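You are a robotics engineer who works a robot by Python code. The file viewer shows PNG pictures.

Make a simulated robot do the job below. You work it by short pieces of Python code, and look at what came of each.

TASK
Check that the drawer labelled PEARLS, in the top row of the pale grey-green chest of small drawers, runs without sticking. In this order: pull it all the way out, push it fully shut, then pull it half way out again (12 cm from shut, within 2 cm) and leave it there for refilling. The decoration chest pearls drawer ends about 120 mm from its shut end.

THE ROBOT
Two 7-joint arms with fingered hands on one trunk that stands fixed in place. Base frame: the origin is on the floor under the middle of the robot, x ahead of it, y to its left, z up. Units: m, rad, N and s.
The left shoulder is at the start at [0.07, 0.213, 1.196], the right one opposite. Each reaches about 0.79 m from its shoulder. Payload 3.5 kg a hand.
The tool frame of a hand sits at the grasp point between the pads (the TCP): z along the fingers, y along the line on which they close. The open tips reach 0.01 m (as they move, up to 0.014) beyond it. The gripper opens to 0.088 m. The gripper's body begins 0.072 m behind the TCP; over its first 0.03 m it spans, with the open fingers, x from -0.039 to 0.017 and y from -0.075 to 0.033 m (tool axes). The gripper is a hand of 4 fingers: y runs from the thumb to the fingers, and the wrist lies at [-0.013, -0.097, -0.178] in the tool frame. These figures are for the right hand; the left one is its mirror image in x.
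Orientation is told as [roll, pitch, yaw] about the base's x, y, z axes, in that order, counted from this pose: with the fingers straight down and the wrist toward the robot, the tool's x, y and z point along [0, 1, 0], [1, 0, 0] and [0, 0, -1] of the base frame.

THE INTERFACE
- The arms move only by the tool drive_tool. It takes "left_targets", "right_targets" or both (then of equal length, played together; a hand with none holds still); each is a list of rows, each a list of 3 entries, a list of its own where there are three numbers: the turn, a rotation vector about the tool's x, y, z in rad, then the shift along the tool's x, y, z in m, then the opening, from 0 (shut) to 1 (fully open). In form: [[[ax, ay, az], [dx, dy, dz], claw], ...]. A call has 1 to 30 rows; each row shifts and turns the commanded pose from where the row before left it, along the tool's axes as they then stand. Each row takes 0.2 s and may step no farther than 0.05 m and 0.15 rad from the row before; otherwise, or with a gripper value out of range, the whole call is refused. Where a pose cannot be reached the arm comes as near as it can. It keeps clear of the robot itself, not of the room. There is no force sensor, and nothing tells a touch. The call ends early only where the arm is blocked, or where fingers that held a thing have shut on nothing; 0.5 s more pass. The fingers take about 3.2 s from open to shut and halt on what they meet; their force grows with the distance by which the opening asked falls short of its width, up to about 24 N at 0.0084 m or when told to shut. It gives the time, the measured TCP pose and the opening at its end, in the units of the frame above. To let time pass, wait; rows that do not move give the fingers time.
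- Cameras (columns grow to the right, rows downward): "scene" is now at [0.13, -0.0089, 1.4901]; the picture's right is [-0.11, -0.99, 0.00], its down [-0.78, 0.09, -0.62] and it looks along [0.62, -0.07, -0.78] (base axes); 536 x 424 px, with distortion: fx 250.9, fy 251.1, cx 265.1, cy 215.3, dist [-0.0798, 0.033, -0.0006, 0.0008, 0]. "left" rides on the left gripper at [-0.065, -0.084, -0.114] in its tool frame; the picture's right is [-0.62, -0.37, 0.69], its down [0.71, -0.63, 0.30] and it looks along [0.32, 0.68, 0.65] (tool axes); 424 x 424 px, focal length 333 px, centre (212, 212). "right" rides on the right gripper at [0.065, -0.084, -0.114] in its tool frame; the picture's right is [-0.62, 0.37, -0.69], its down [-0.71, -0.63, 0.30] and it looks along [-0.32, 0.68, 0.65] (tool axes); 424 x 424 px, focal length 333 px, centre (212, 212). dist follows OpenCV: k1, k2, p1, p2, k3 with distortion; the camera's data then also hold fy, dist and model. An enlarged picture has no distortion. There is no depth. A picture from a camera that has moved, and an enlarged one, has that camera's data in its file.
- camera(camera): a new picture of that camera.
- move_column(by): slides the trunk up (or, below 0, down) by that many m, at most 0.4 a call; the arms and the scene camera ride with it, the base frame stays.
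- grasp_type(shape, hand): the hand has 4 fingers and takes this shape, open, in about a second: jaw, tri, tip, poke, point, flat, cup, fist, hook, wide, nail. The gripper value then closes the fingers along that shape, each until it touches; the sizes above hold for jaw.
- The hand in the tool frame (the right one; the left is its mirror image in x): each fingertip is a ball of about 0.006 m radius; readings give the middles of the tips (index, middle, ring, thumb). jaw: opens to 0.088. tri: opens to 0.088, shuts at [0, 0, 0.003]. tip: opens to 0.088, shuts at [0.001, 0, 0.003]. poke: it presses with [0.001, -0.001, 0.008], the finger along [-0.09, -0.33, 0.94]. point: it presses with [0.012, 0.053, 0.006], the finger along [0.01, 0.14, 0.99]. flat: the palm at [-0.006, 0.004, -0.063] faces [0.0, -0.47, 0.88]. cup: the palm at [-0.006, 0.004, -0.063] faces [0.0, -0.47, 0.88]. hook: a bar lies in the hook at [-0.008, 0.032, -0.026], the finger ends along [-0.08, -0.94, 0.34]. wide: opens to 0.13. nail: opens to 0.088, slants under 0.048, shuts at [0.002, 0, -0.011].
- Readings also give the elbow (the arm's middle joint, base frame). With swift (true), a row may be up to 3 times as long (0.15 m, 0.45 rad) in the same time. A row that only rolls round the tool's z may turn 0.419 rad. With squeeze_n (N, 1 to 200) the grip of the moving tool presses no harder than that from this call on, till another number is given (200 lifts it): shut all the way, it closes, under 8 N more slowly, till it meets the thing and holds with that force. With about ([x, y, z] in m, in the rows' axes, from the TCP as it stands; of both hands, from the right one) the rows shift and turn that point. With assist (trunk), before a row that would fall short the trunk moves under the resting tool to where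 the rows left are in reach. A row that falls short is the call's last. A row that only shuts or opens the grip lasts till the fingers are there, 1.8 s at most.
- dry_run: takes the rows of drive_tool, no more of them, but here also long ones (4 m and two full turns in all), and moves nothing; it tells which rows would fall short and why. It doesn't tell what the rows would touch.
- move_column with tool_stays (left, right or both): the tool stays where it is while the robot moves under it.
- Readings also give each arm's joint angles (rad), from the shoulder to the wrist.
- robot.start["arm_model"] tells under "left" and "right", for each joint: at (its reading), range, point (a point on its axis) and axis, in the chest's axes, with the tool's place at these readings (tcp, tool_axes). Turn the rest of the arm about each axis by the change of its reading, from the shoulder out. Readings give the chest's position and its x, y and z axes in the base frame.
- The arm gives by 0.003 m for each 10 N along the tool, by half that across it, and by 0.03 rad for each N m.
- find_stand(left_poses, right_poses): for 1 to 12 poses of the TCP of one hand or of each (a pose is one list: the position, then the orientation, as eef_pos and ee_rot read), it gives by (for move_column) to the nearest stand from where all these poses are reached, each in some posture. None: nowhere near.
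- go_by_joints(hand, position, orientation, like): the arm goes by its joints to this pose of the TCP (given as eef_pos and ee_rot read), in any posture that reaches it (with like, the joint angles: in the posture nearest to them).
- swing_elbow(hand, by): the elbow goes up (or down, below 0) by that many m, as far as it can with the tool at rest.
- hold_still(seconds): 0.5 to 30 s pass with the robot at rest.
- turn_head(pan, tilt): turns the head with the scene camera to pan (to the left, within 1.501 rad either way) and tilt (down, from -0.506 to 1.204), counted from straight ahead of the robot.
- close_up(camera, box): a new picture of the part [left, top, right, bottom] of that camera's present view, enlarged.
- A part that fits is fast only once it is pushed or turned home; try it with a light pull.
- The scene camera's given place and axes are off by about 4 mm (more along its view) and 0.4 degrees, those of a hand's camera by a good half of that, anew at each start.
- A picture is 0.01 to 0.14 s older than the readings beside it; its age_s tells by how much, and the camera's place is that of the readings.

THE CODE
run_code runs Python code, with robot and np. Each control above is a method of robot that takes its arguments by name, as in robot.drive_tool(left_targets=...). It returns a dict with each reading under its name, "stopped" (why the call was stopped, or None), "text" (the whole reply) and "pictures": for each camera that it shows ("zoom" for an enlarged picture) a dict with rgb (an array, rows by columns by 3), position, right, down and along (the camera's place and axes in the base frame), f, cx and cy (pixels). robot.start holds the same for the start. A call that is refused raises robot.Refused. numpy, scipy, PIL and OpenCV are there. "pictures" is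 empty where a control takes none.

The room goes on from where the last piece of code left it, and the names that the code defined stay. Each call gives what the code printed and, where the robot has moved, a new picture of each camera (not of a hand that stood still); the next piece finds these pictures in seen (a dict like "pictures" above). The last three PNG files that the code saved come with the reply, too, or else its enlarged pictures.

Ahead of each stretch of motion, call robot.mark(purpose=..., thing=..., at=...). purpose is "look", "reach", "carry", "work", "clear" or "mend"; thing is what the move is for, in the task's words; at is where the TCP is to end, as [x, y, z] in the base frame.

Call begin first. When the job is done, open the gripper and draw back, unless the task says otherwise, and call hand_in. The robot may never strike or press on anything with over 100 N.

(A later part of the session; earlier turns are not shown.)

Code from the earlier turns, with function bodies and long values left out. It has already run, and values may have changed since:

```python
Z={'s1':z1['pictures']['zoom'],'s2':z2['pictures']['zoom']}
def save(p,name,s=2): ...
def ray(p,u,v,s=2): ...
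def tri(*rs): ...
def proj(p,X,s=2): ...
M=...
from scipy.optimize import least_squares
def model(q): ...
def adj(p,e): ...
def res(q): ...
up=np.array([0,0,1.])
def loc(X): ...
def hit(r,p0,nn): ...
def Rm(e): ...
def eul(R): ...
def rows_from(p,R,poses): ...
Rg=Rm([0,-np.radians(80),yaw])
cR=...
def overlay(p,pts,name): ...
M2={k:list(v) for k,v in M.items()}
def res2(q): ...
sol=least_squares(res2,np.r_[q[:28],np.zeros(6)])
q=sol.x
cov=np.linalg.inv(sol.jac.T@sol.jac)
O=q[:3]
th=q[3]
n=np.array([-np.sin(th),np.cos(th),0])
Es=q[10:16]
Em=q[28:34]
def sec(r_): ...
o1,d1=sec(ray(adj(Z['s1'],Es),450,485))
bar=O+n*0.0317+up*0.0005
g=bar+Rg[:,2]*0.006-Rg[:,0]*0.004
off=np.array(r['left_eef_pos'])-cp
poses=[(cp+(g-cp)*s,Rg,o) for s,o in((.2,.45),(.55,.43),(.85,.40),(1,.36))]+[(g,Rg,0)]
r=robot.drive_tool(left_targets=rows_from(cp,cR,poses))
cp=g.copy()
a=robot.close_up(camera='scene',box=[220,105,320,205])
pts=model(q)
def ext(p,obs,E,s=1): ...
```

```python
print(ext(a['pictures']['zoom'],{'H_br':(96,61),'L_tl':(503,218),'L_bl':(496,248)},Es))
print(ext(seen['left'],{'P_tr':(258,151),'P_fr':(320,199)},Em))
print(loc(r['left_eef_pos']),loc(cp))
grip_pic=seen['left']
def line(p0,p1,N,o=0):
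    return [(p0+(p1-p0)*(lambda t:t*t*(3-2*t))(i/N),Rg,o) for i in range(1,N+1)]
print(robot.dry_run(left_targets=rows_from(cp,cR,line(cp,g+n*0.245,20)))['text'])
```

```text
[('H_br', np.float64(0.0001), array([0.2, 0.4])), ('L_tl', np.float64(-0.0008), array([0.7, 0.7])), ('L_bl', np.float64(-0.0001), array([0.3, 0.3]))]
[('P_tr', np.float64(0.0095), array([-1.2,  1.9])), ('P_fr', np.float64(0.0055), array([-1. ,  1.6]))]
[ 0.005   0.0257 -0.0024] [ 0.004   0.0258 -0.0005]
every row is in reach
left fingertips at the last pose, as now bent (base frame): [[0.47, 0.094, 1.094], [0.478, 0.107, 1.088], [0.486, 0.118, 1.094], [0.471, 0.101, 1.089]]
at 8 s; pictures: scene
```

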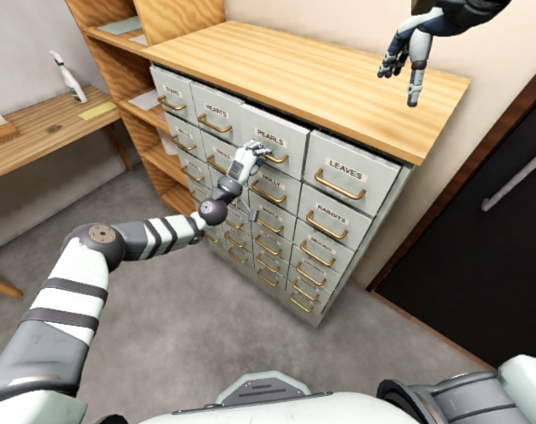

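```python
tgt=g+n*0.224
robot.mark(purpose='work',thing='PEARLS drawer: pull all the way out',at=tgt.tolist())
r=robot.drive_tool(left_targets=rows_from(cp,cR,line(cp,tgt,18))); cp=tgt.copy(); print(r['text'],r['stopped'])
print(loc(r['left_eef_pos']),loc(cp))
a=robot.close_up(camera='scene',box=[90,85,330,285])
```

```text
time: 12.1
left_eef_pos: [0.4869, 0.0875, 1.0908]
left_ee_rot: [0.01, -1.399, -0.798]
left_opening: 0.0
left_shape: jaw
left_fingertips: [[-0.0064, 0.0026, 0.0033], [0.0092, -0.0047, 0.0003], [0.0227, -0.0035, -0.0017], [0.0003, -0.0019, 0.0004]]
left_joint angles: [1.36, 0.944, 0.906, 2.079, -1.232, -0.056, -2.094]
left_elbow: [0.2528, 0.4384, 1.1419]
right_eef_pos: [0.4996, -0.2593, 1.3169]
right_ee_rot: [0.0, 0.003, 0.0]
right_opening: 0.0874
right_shape: jaw
right_fingertips: [[0.0057, 0.0486, 0.0021], [-0.0091, 0.0499, 0.003], [-0.0232, 0.0499, 0.0], [-0.0005, -0.0498, 0.0016]]
right_joint angles: [2.876, 0.541, 0.789, 1.457, 1.237, -0.593, -0.775]
right_elbow: [0.159, -0.3509, 1.4447]
left joints allow a turn about the tool's z of: [1.92, -1.571]
trunk travel left (down, up): [-0.759, 0.081]
chest position: [0.0048, 0.0001, 1.1959]
chest axes: [[1.0, 0.0, -0.0034], [0.0, 1.0, 0.0001], [0.0034, -0.0001, 1.0]]
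head pan, tilt: [-0.113, 0.895] None
[ 0.0042  0.2502 -0.0012] [ 0.004   0.2498 -0.0005]
at 12 s; pictures: scene, left, 028_zoom.png
```

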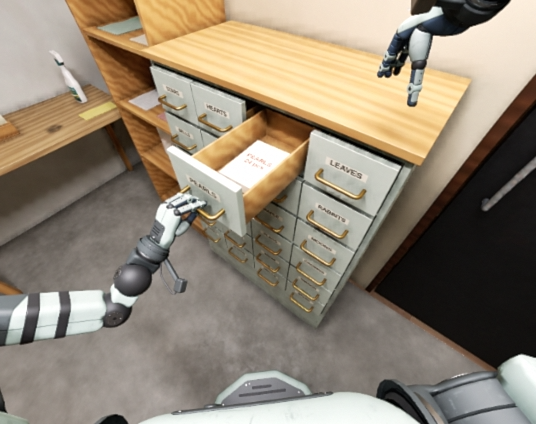

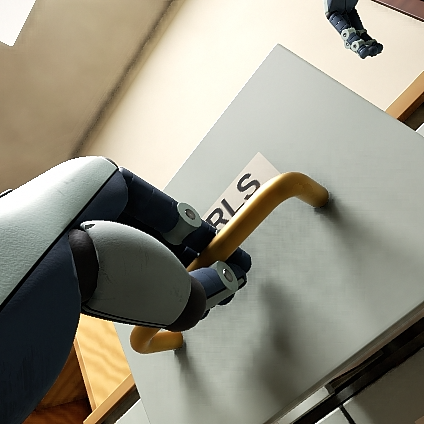

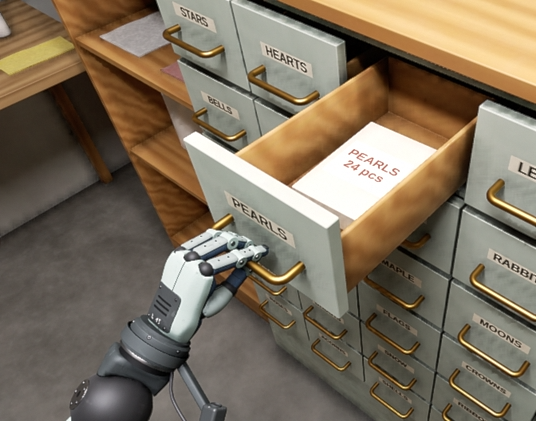

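```python
Z['e1']=robot.close_up(camera='scene',box=[160,140,260,240])['pictures']['zoom']; save(Z['e1'],'e1.png')
tgt=g+n*0.236
robot.mark(purpose='work',thing='PEARLS drawer: pull all the way out',at=tgt.tolist())
r=robot.drive_tool(left_targets=rows_from(cp,cR,line(cp,tgt,4))); cp=tgt.copy(); print(r['text'],r['stopped'])
print(loc(r['left_eef_pos']),loc(cp))
Z['e2']=robot.close_up(camera='scene',box=[160,140,260,240])['pictures']['zoom']; save(Z['e2'],'e2.png')
```

```text
time: 13.2
left_eef_pos: [0.4819, 0.0917, 1.0913]
left_ee_rot: [0.015, -1.396, -0.803]
left_opening: 0.0
left_shape: jaw
left_fingertips: [[-0.0064, 0.0026, 0.0033], [0.0092, -0.0047, 0.0003], [0.0227, -0.0035, -0.0017], [0.0003, -0.0019, 0.0004]]
left_joint angles: [1.363, 0.976, 0.89, 2.107, -1.234, -0.075, -2.105]
left_elbow: [0.2473, 0.4419, 1.1412]
right_eef_pos: [0.5009, -0.2622, 1.3143]
right_ee_rot: [0.001, 0.003, 0.0]
right_opening: 0.0874
right_shape: jaw
right_fingertips: [[0.0057, 0.0486, 0.0021], [-0.0091, 0.0499, 0.003], [-0.0232, 0.0499, 0.0], [-0.0005, -0.0498, 0.0016]]
right_joint angles: [2.88, 0.543, 0.791, 1.461, 1.239, -0.593, -0.775]
right_elbow: [0.1572, -0.3476, 1.4483]
left joints allow a turn about the tool's z of: [1.745, -1.571]
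trunk travel left (down, up): [-0.759, 0.081]
chest position: [0.0067, -0.0018, 1.1962]
chest axes: [[1.0, -0.0006, -0.0051], [0.0006, 1.0, 0.0018], [0.0051, -0.0018, 1.0]]
head pan, tilt: [-0.113, 0.895] None
[ 0.0047  0.2567 -0.0007] [ 0.004   0.2618 -0.0005]
at 13 s; pictures: scene, left, e1.png, e2.png
```

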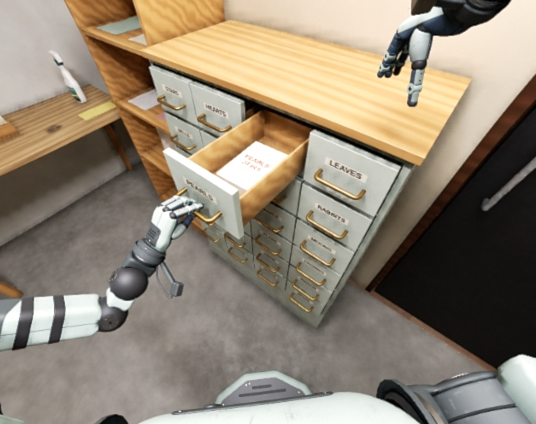

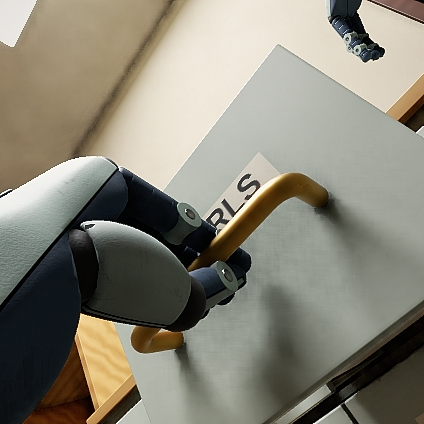

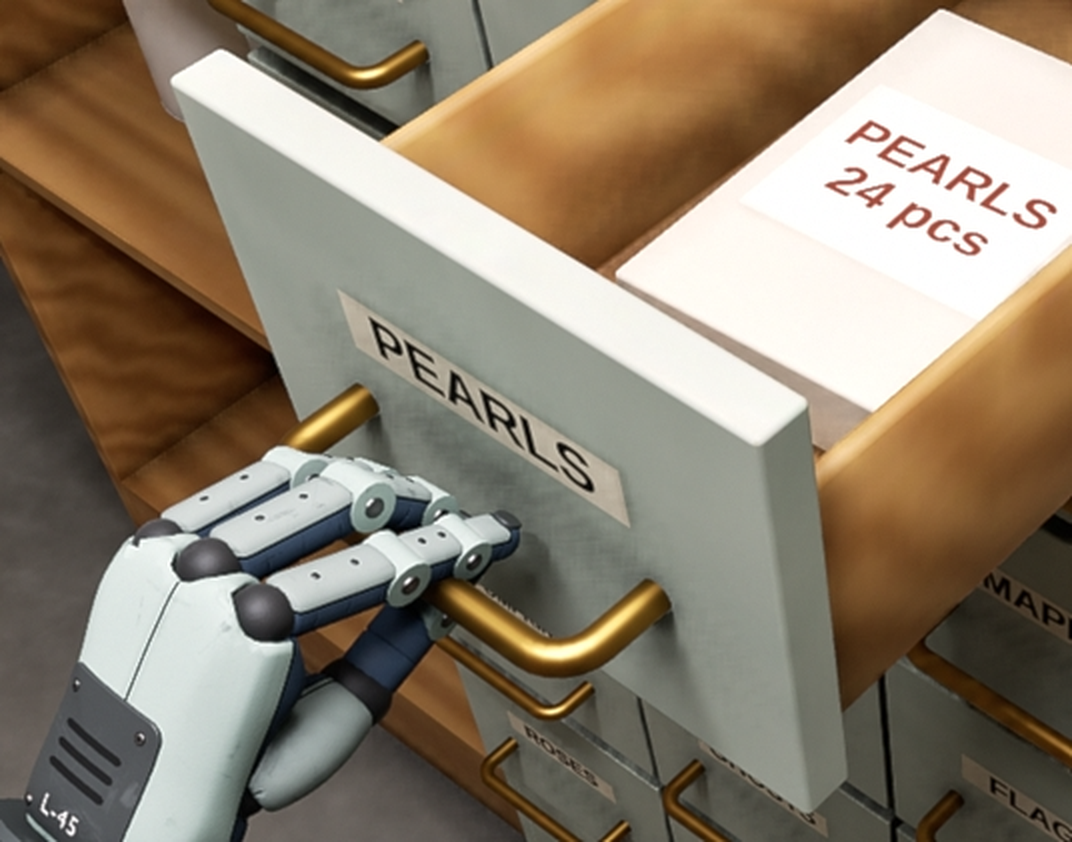

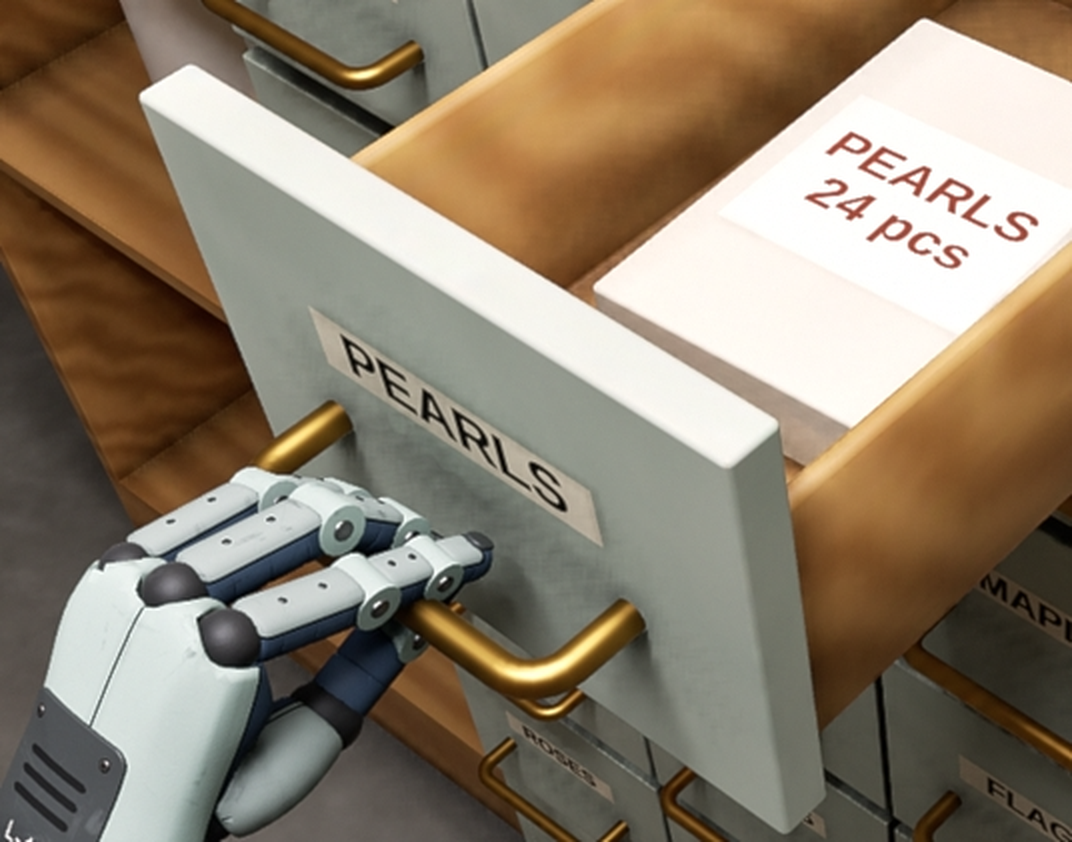

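```python
print(ext(Z['e1'],{'P_tl':(337,288),'P_tr':(619,471),'P_br':(630,529)},Es,2))
print(ext(Z['e2'],{'P_tl':(308,305),'P_tr':(590,490),'P_br':(603,547)},Es,2))
tgt=g-n*0.012
robot.mark(purpose='work',thing='PEARLS drawer: push fully shut',at=tgt.tolist())
r=robot.drive_tool(left_targets=rows_from(cp,cR,line(cp,tgt,22))); cp=tgt.copy(); print(r['text'],r['stopped'])
print(loc(r['left_eef_pos']),loc(cp))
Z['e3']=robot.close_up(camera='scene',box=[225,95,325,195])['pictures']['zoom']; save(Z['e3'],'e3.png')
```

```text
[('P_tl', np.float64(0.2343), array([0.9, 1.3])), ('P_tr', np.float64(0.2342), array([0.7, 0.8])), ('P_br', np.float64(0.2348), array([0.2, 0.2]))]
[('P_tl', np.float64(0.2403), array([0.9, 1.3])), ('P_tr', np.float64(0.2402), array([1.4, 1.7])), ('P_br', np.float64(0.2404), array([1. , 1.2]))]
time: 17.8
left_eef_pos: [0.6529, -0.08, 1.0907]
left_ee_rot: [0.006, -1.401, -0.798]
left_opening: 0.0
left_shape: jaw
left_fingertips: [[-0.005, 0.0026, 0.0042], [0.0092, -0.0047, 0.0003], [0.0227, -0.0035, -0.0017], [0.0, -0.0014, 0.0001]]
left_joint angles: [1.288, 0.237, 1.192, 1.122, -1.005, 0.086, -1.693]
left_elbow: [0.3494, 0.2567, 1.1078]
right_eef_pos: [0.4992, -0.2597, 1.3154]
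right_ee_rot: [0.0, 0.002, 0.0]
right_opening: 0.0874
right_shape: jaw
right_fingertips: [[0.0057, 0.0486, 0.0021], [-0.0091, 0.0499, 0.003], [-0.0232, 0.0499, 0.0], [-0.0005, -0.0498, 0.0016]]
right_joint angles: [2.88, 0.543, 0.791, 1.464, 1.239, -0.592, -0.771]
right_elbow: [0.157, -0.349, 1.4438]
left joints allow a turn about the tool's z of: [2.793, -2.269]
trunk travel left (down, up): [-0.759, 0.081]
chest position: [0.0047, -0.0003, 1.1973]
chest axes: [[1.0, 0.0001, -0.0042], [-0.0001, 1.0, 0.0003], [0.0042, -0.0003, 1.0]]
head pan, tilt: [-0.113, 0.895] None
[ 0.005   0.0144 -0.0013] [ 0.004   0.0138 -0.0005]
at 18 s; pictures: scene, left, e3.png
```

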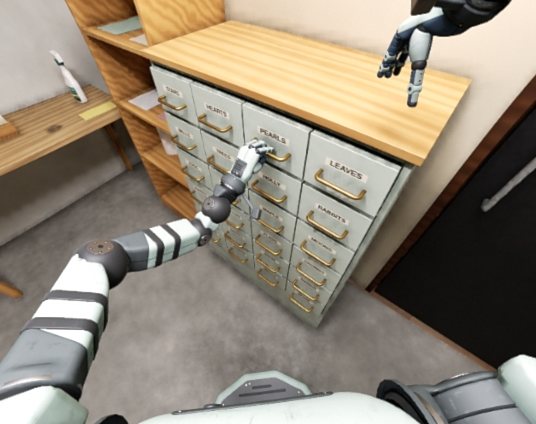

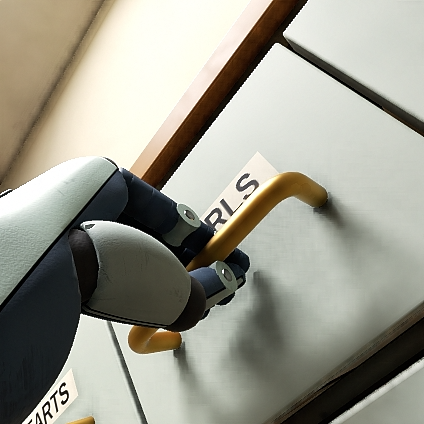

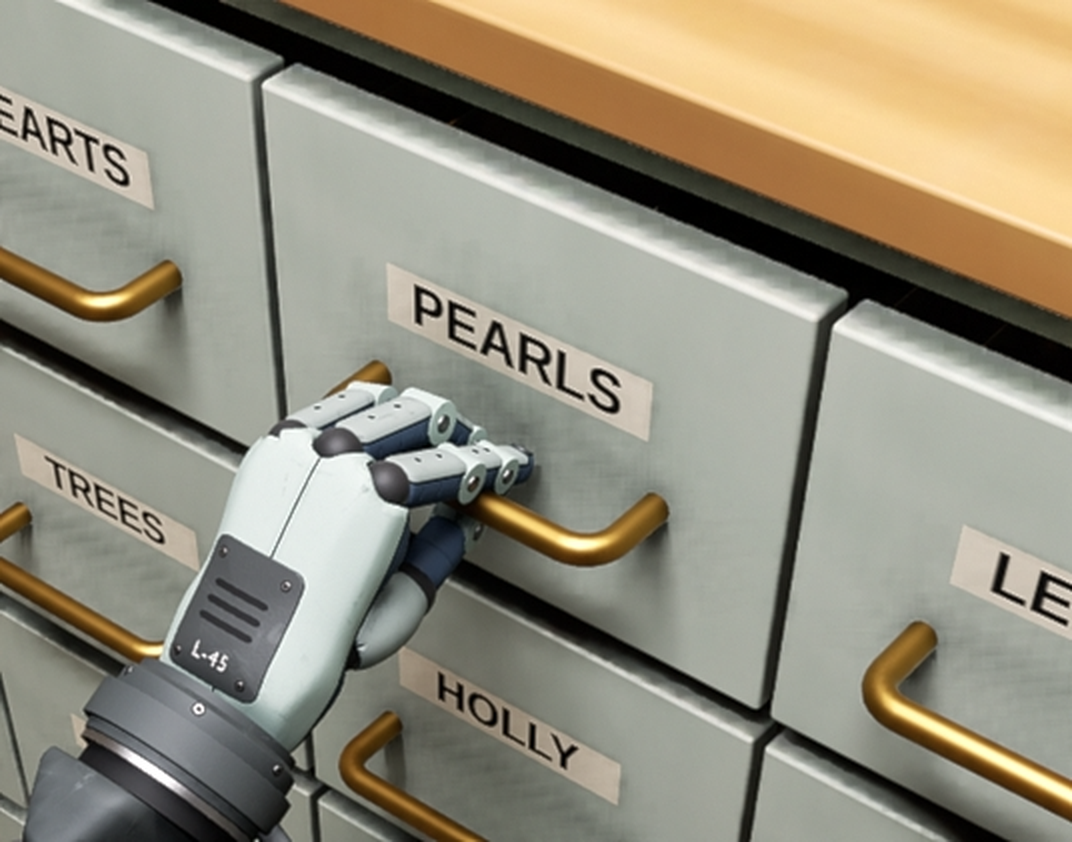

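```python
print(ext(Z['e3'],{'P_tl':(387,263),'P_tr':(652,383),'P_br':(648,441),'L_tl':(964,524),'H_br':(154,210)},Es,2))
tgt=cp+n*(0.1355-loc(cp)[1])
robot.mark(purpose='work',thing='PEARLS drawer: pull half way out (12 cm)',at=tgt.tolist())
r=robot.drive_tool(left_targets=rows_from(cp,cR,line(cp,tgt,12))); cp=tgt.copy(); print(r['text'],r['stopped'])
print(loc(r['left_eef_pos']),loc(cp))
Z['e4']=robot.close_up(camera='scene',box=[195,110,295,210])['pictures']['zoom']; save(Z['e4'],'e4.png')
```

```text
[('P_tl', np.float64(0.0003), array([-0.3, -0.4])), ('P_tr', np.float64(0.0004), array([0.9, 1.1])), ('P_br', np.float64(0.0003), array([0.2, 0.2])), ('L_tl', np.float64(-0.0001), array([0.2, 0.2])), ('H_br', np.float64(0.0003), array([-0.3, -0.5]))]
time: 20.5
left_eef_pos: [0.5678, 0.0058, 1.0912]
left_ee_rot: [0.006, -1.399, -0.794]
left_opening: 0.0
left_shape: jaw
left_fingertips: [[-0.0063, 0.0022, 0.0026], [0.0092, -0.0047, 0.0003], [0.0227, -0.0035, -0.0017], [0.0, -0.0014, 0.0001]]
left_joint angles: [1.344, 0.609, 1.054, 1.709, -1.159, 0.11, -1.939]
left_elbow: [0.3161, 0.3605, 1.1236]
right_eef_pos: [0.4993, -0.2598, 1.3152]
right_ee_rot: [0.0, 0.003, 0.0]
right_opening: 0.0874
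right_shape: jaw
right_fingertips: [[0.0057, 0.0486, 0.0021], [-0.0091, 0.0499, 0.003], [-0.0232, 0.0499, 0.0], [-0.0005, -0.0498, 0.0016]]
right_joint angles: [2.88, 0.541, 0.791, 1.461, 1.239, -0.593, -0.773]
right_elbow: [0.1584, -0.3473, 1.4468]
left joints allow a turn about the tool's z of: [2.443, -2.967]
trunk travel left (down, up): [-0.759, 0.081]
chest position: [0.0052, -0.0007, 1.1958]
chest axes: [[1.0, 0.0, -0.0042], [0.0, 1.0, 0.0004], [0.0042, -0.0004, 1.0]]
head pan, tilt: [-0.113, 0.895] None
[ 0.0046  0.1353 -0.0008] [ 0.004   0.1355 -0.0005]
at 21 s; pictures: scene, left, e4.png
```

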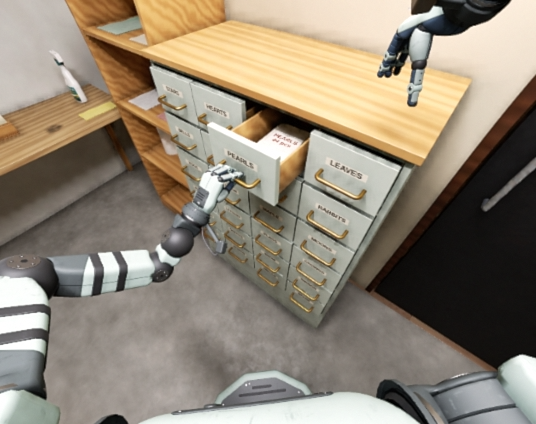

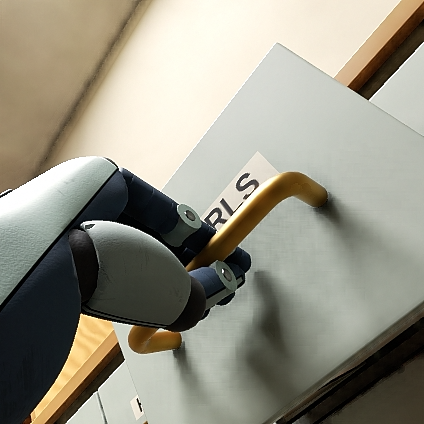

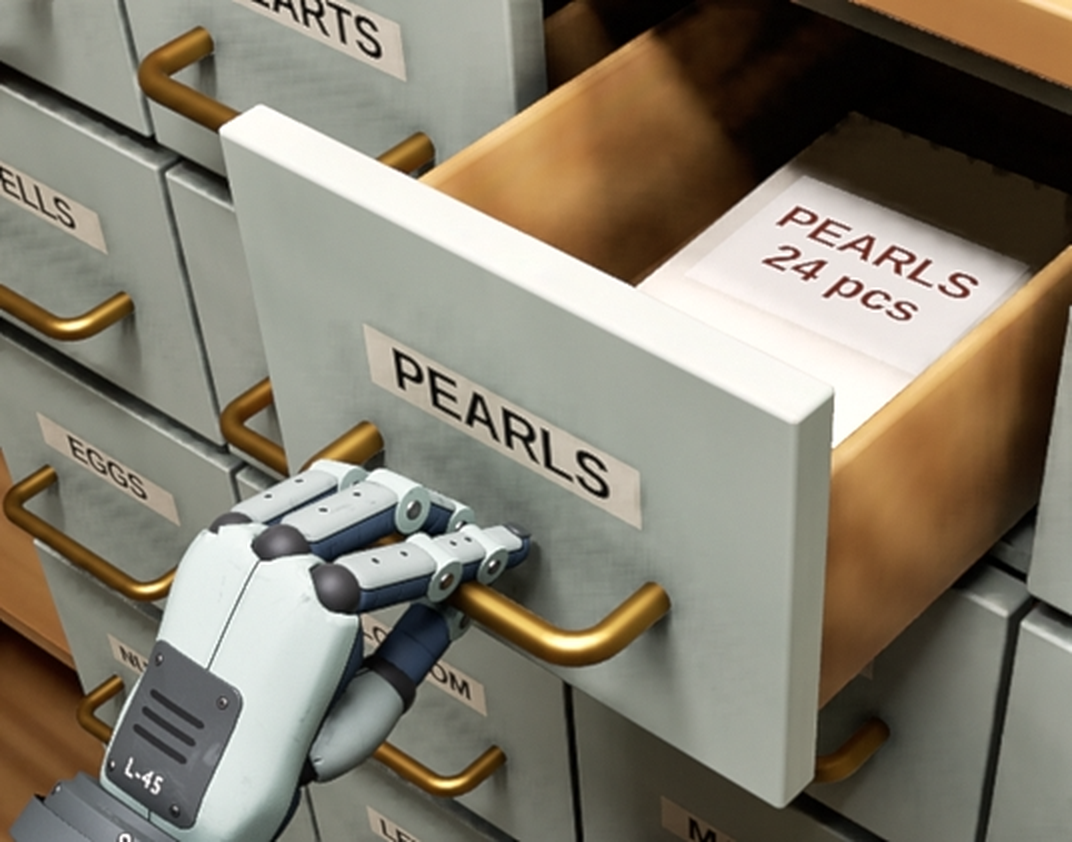

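```python
m=ext(Z['e4'],{'P_tl':(363,323),'P_bl':(372,380),'P_tr':(639,473),'P_br':(642,530)},Es,2); print(m)
if abs(np.mean([x[1] for x in m])-0.12)<0.006:
    tgt=cp+n*0.10
    poses=[(cp,Rg,0.33)]+[(p,R_,o) for (p,R_,_),o in zip(line(cp,tgt,10),np.linspace(0.36,1,10))]
    robot.mark(purpose='clear',thing='handle of the PEARLS drawer',at=tgt.tolist())
    r=robot.drive_tool(left_targets=rows_from(cp,cR,poses)); cp=tgt.copy(); print(r['text'],r['stopped'])
    Z['e5']=robot.close_up(camera='scene',box=[195,110,295,210])['pictures']['zoom']; save(Z['e5'],'e5.png')
```

```text
[('P_tl', np.float64(0.1199), array([0., 0.])), ('P_bl', np.float64(0.1198), array([0.4, 0.6])), ('P_tr', np.float64(0.1203), array([-0.6, -0.7])), ('P_br', np.float64(0.12), array([-0.6, -0.8]))]
time: 24.4
left_eef_pos: [0.4956, 0.0771, 1.0912]
left_ee_rot: [0.014, -1.397, -0.805]
left_opening: 0.0858
left_shape: jaw
left_fingertips: [[-0.0049, 0.0464, 0.0034], [0.0098, 0.0496, 0.0046], [0.023, 0.0482, 0.0014], [0.0004, -0.0488, 0.0018]]
left_joint angles: [1.374, 0.895, 0.908, 2.039, -1.237, -0.021, -2.075]
left_elbow: [0.2669, 0.4309, 1.1395]
right_eef_pos: [0.4997, -0.2586, 1.3166]
right_ee_rot: [0.0, 0.002, 0.0]
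right_opening: 0.0874
right_shape: jaw
right_fingertips: [[0.0057, 0.0486, 0.0021], [-0.0091, 0.0499, 0.003], [-0.0232, 0.0499, 0.0], [-0.0005, -0.0498, 0.0016]]
right_joint angles: [2.875, 0.539, 0.789, 1.456, 1.236, -0.593, -0.775]
right_elbow: [0.1617, -0.3455, 1.4447]
left joints allow a turn about the tool's z of: [1.92, -1.571]
trunk travel left (down, up): [-0.759, 0.081]
chest position: [0.0034, 0.0002, 1.1958]
chest axes: [[1.0, 0.0, -0.0027], [0.0, 1.0, -0.0001], [0.0027, 0.0001, 1.0]]
head pan, tilt: [-0.113, 0.895] None
at 24 s; pictures: scene, left, e5.png
```

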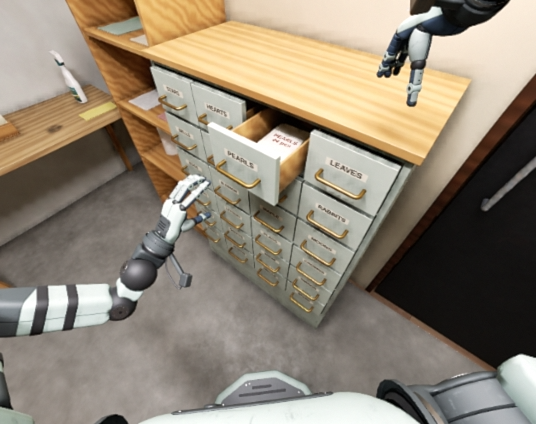

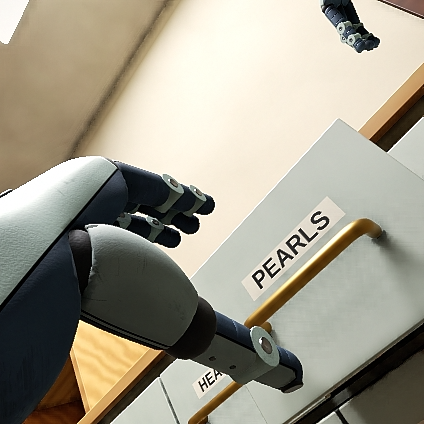

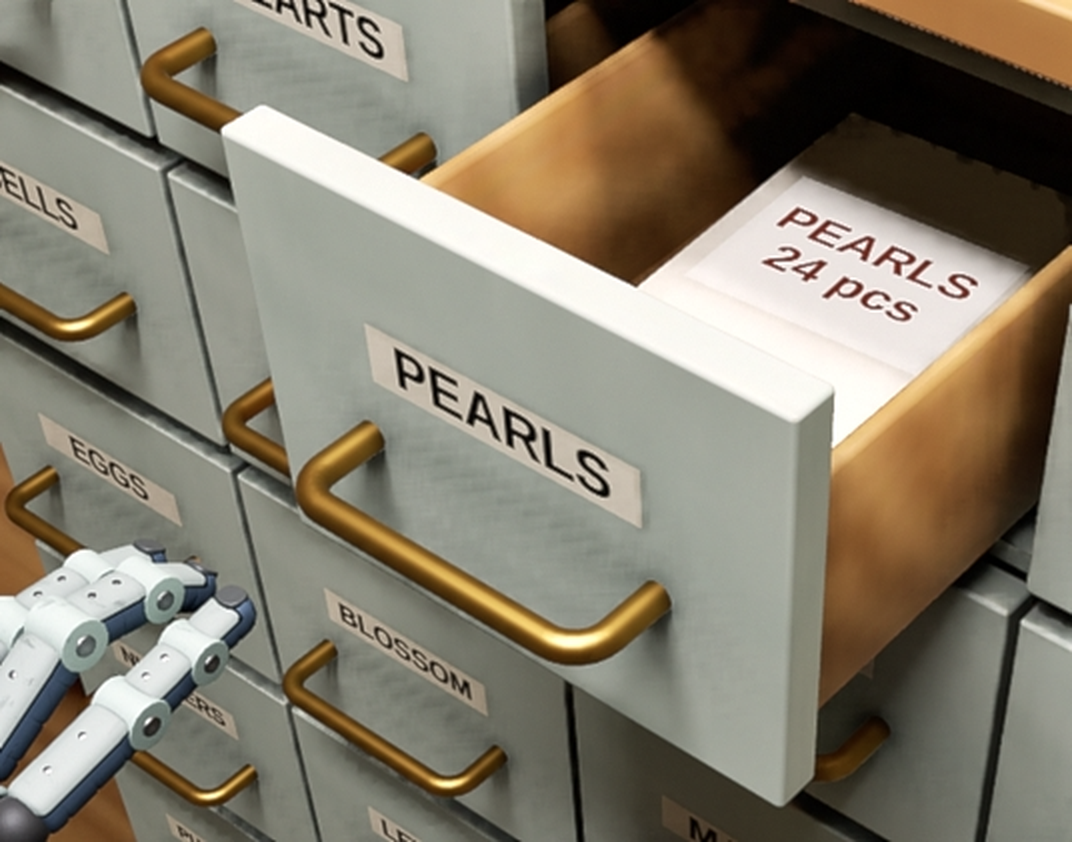

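```python
print(ext(Z['e5'],{'P_tl':(364,323),'P_bl':(373,380),'P_tr':(640,471),'P_br':(643,529)},Es,2))
a=robot.close_up(camera='scene',box=[130,50,430,335])
```

```text
[('P_tl', np.float64(0.1205), array([0.2, 0.3])), ('P_bl', np.float64(0.1204), array([0.5, 0.8])), ('P_tr', np.float64(0.1204), array([0.1, 0.1])), ('P_br', np.float64(0.1203), array([-0.5, -0.7]))]
at 24 s; pictures: 043_zoom.png
```

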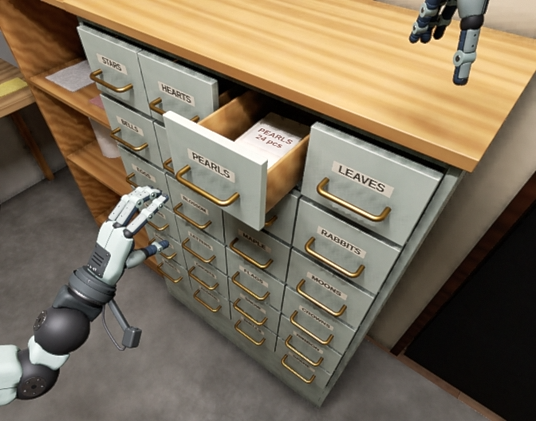

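Request:
hand_in()

```text
Handed in.
```

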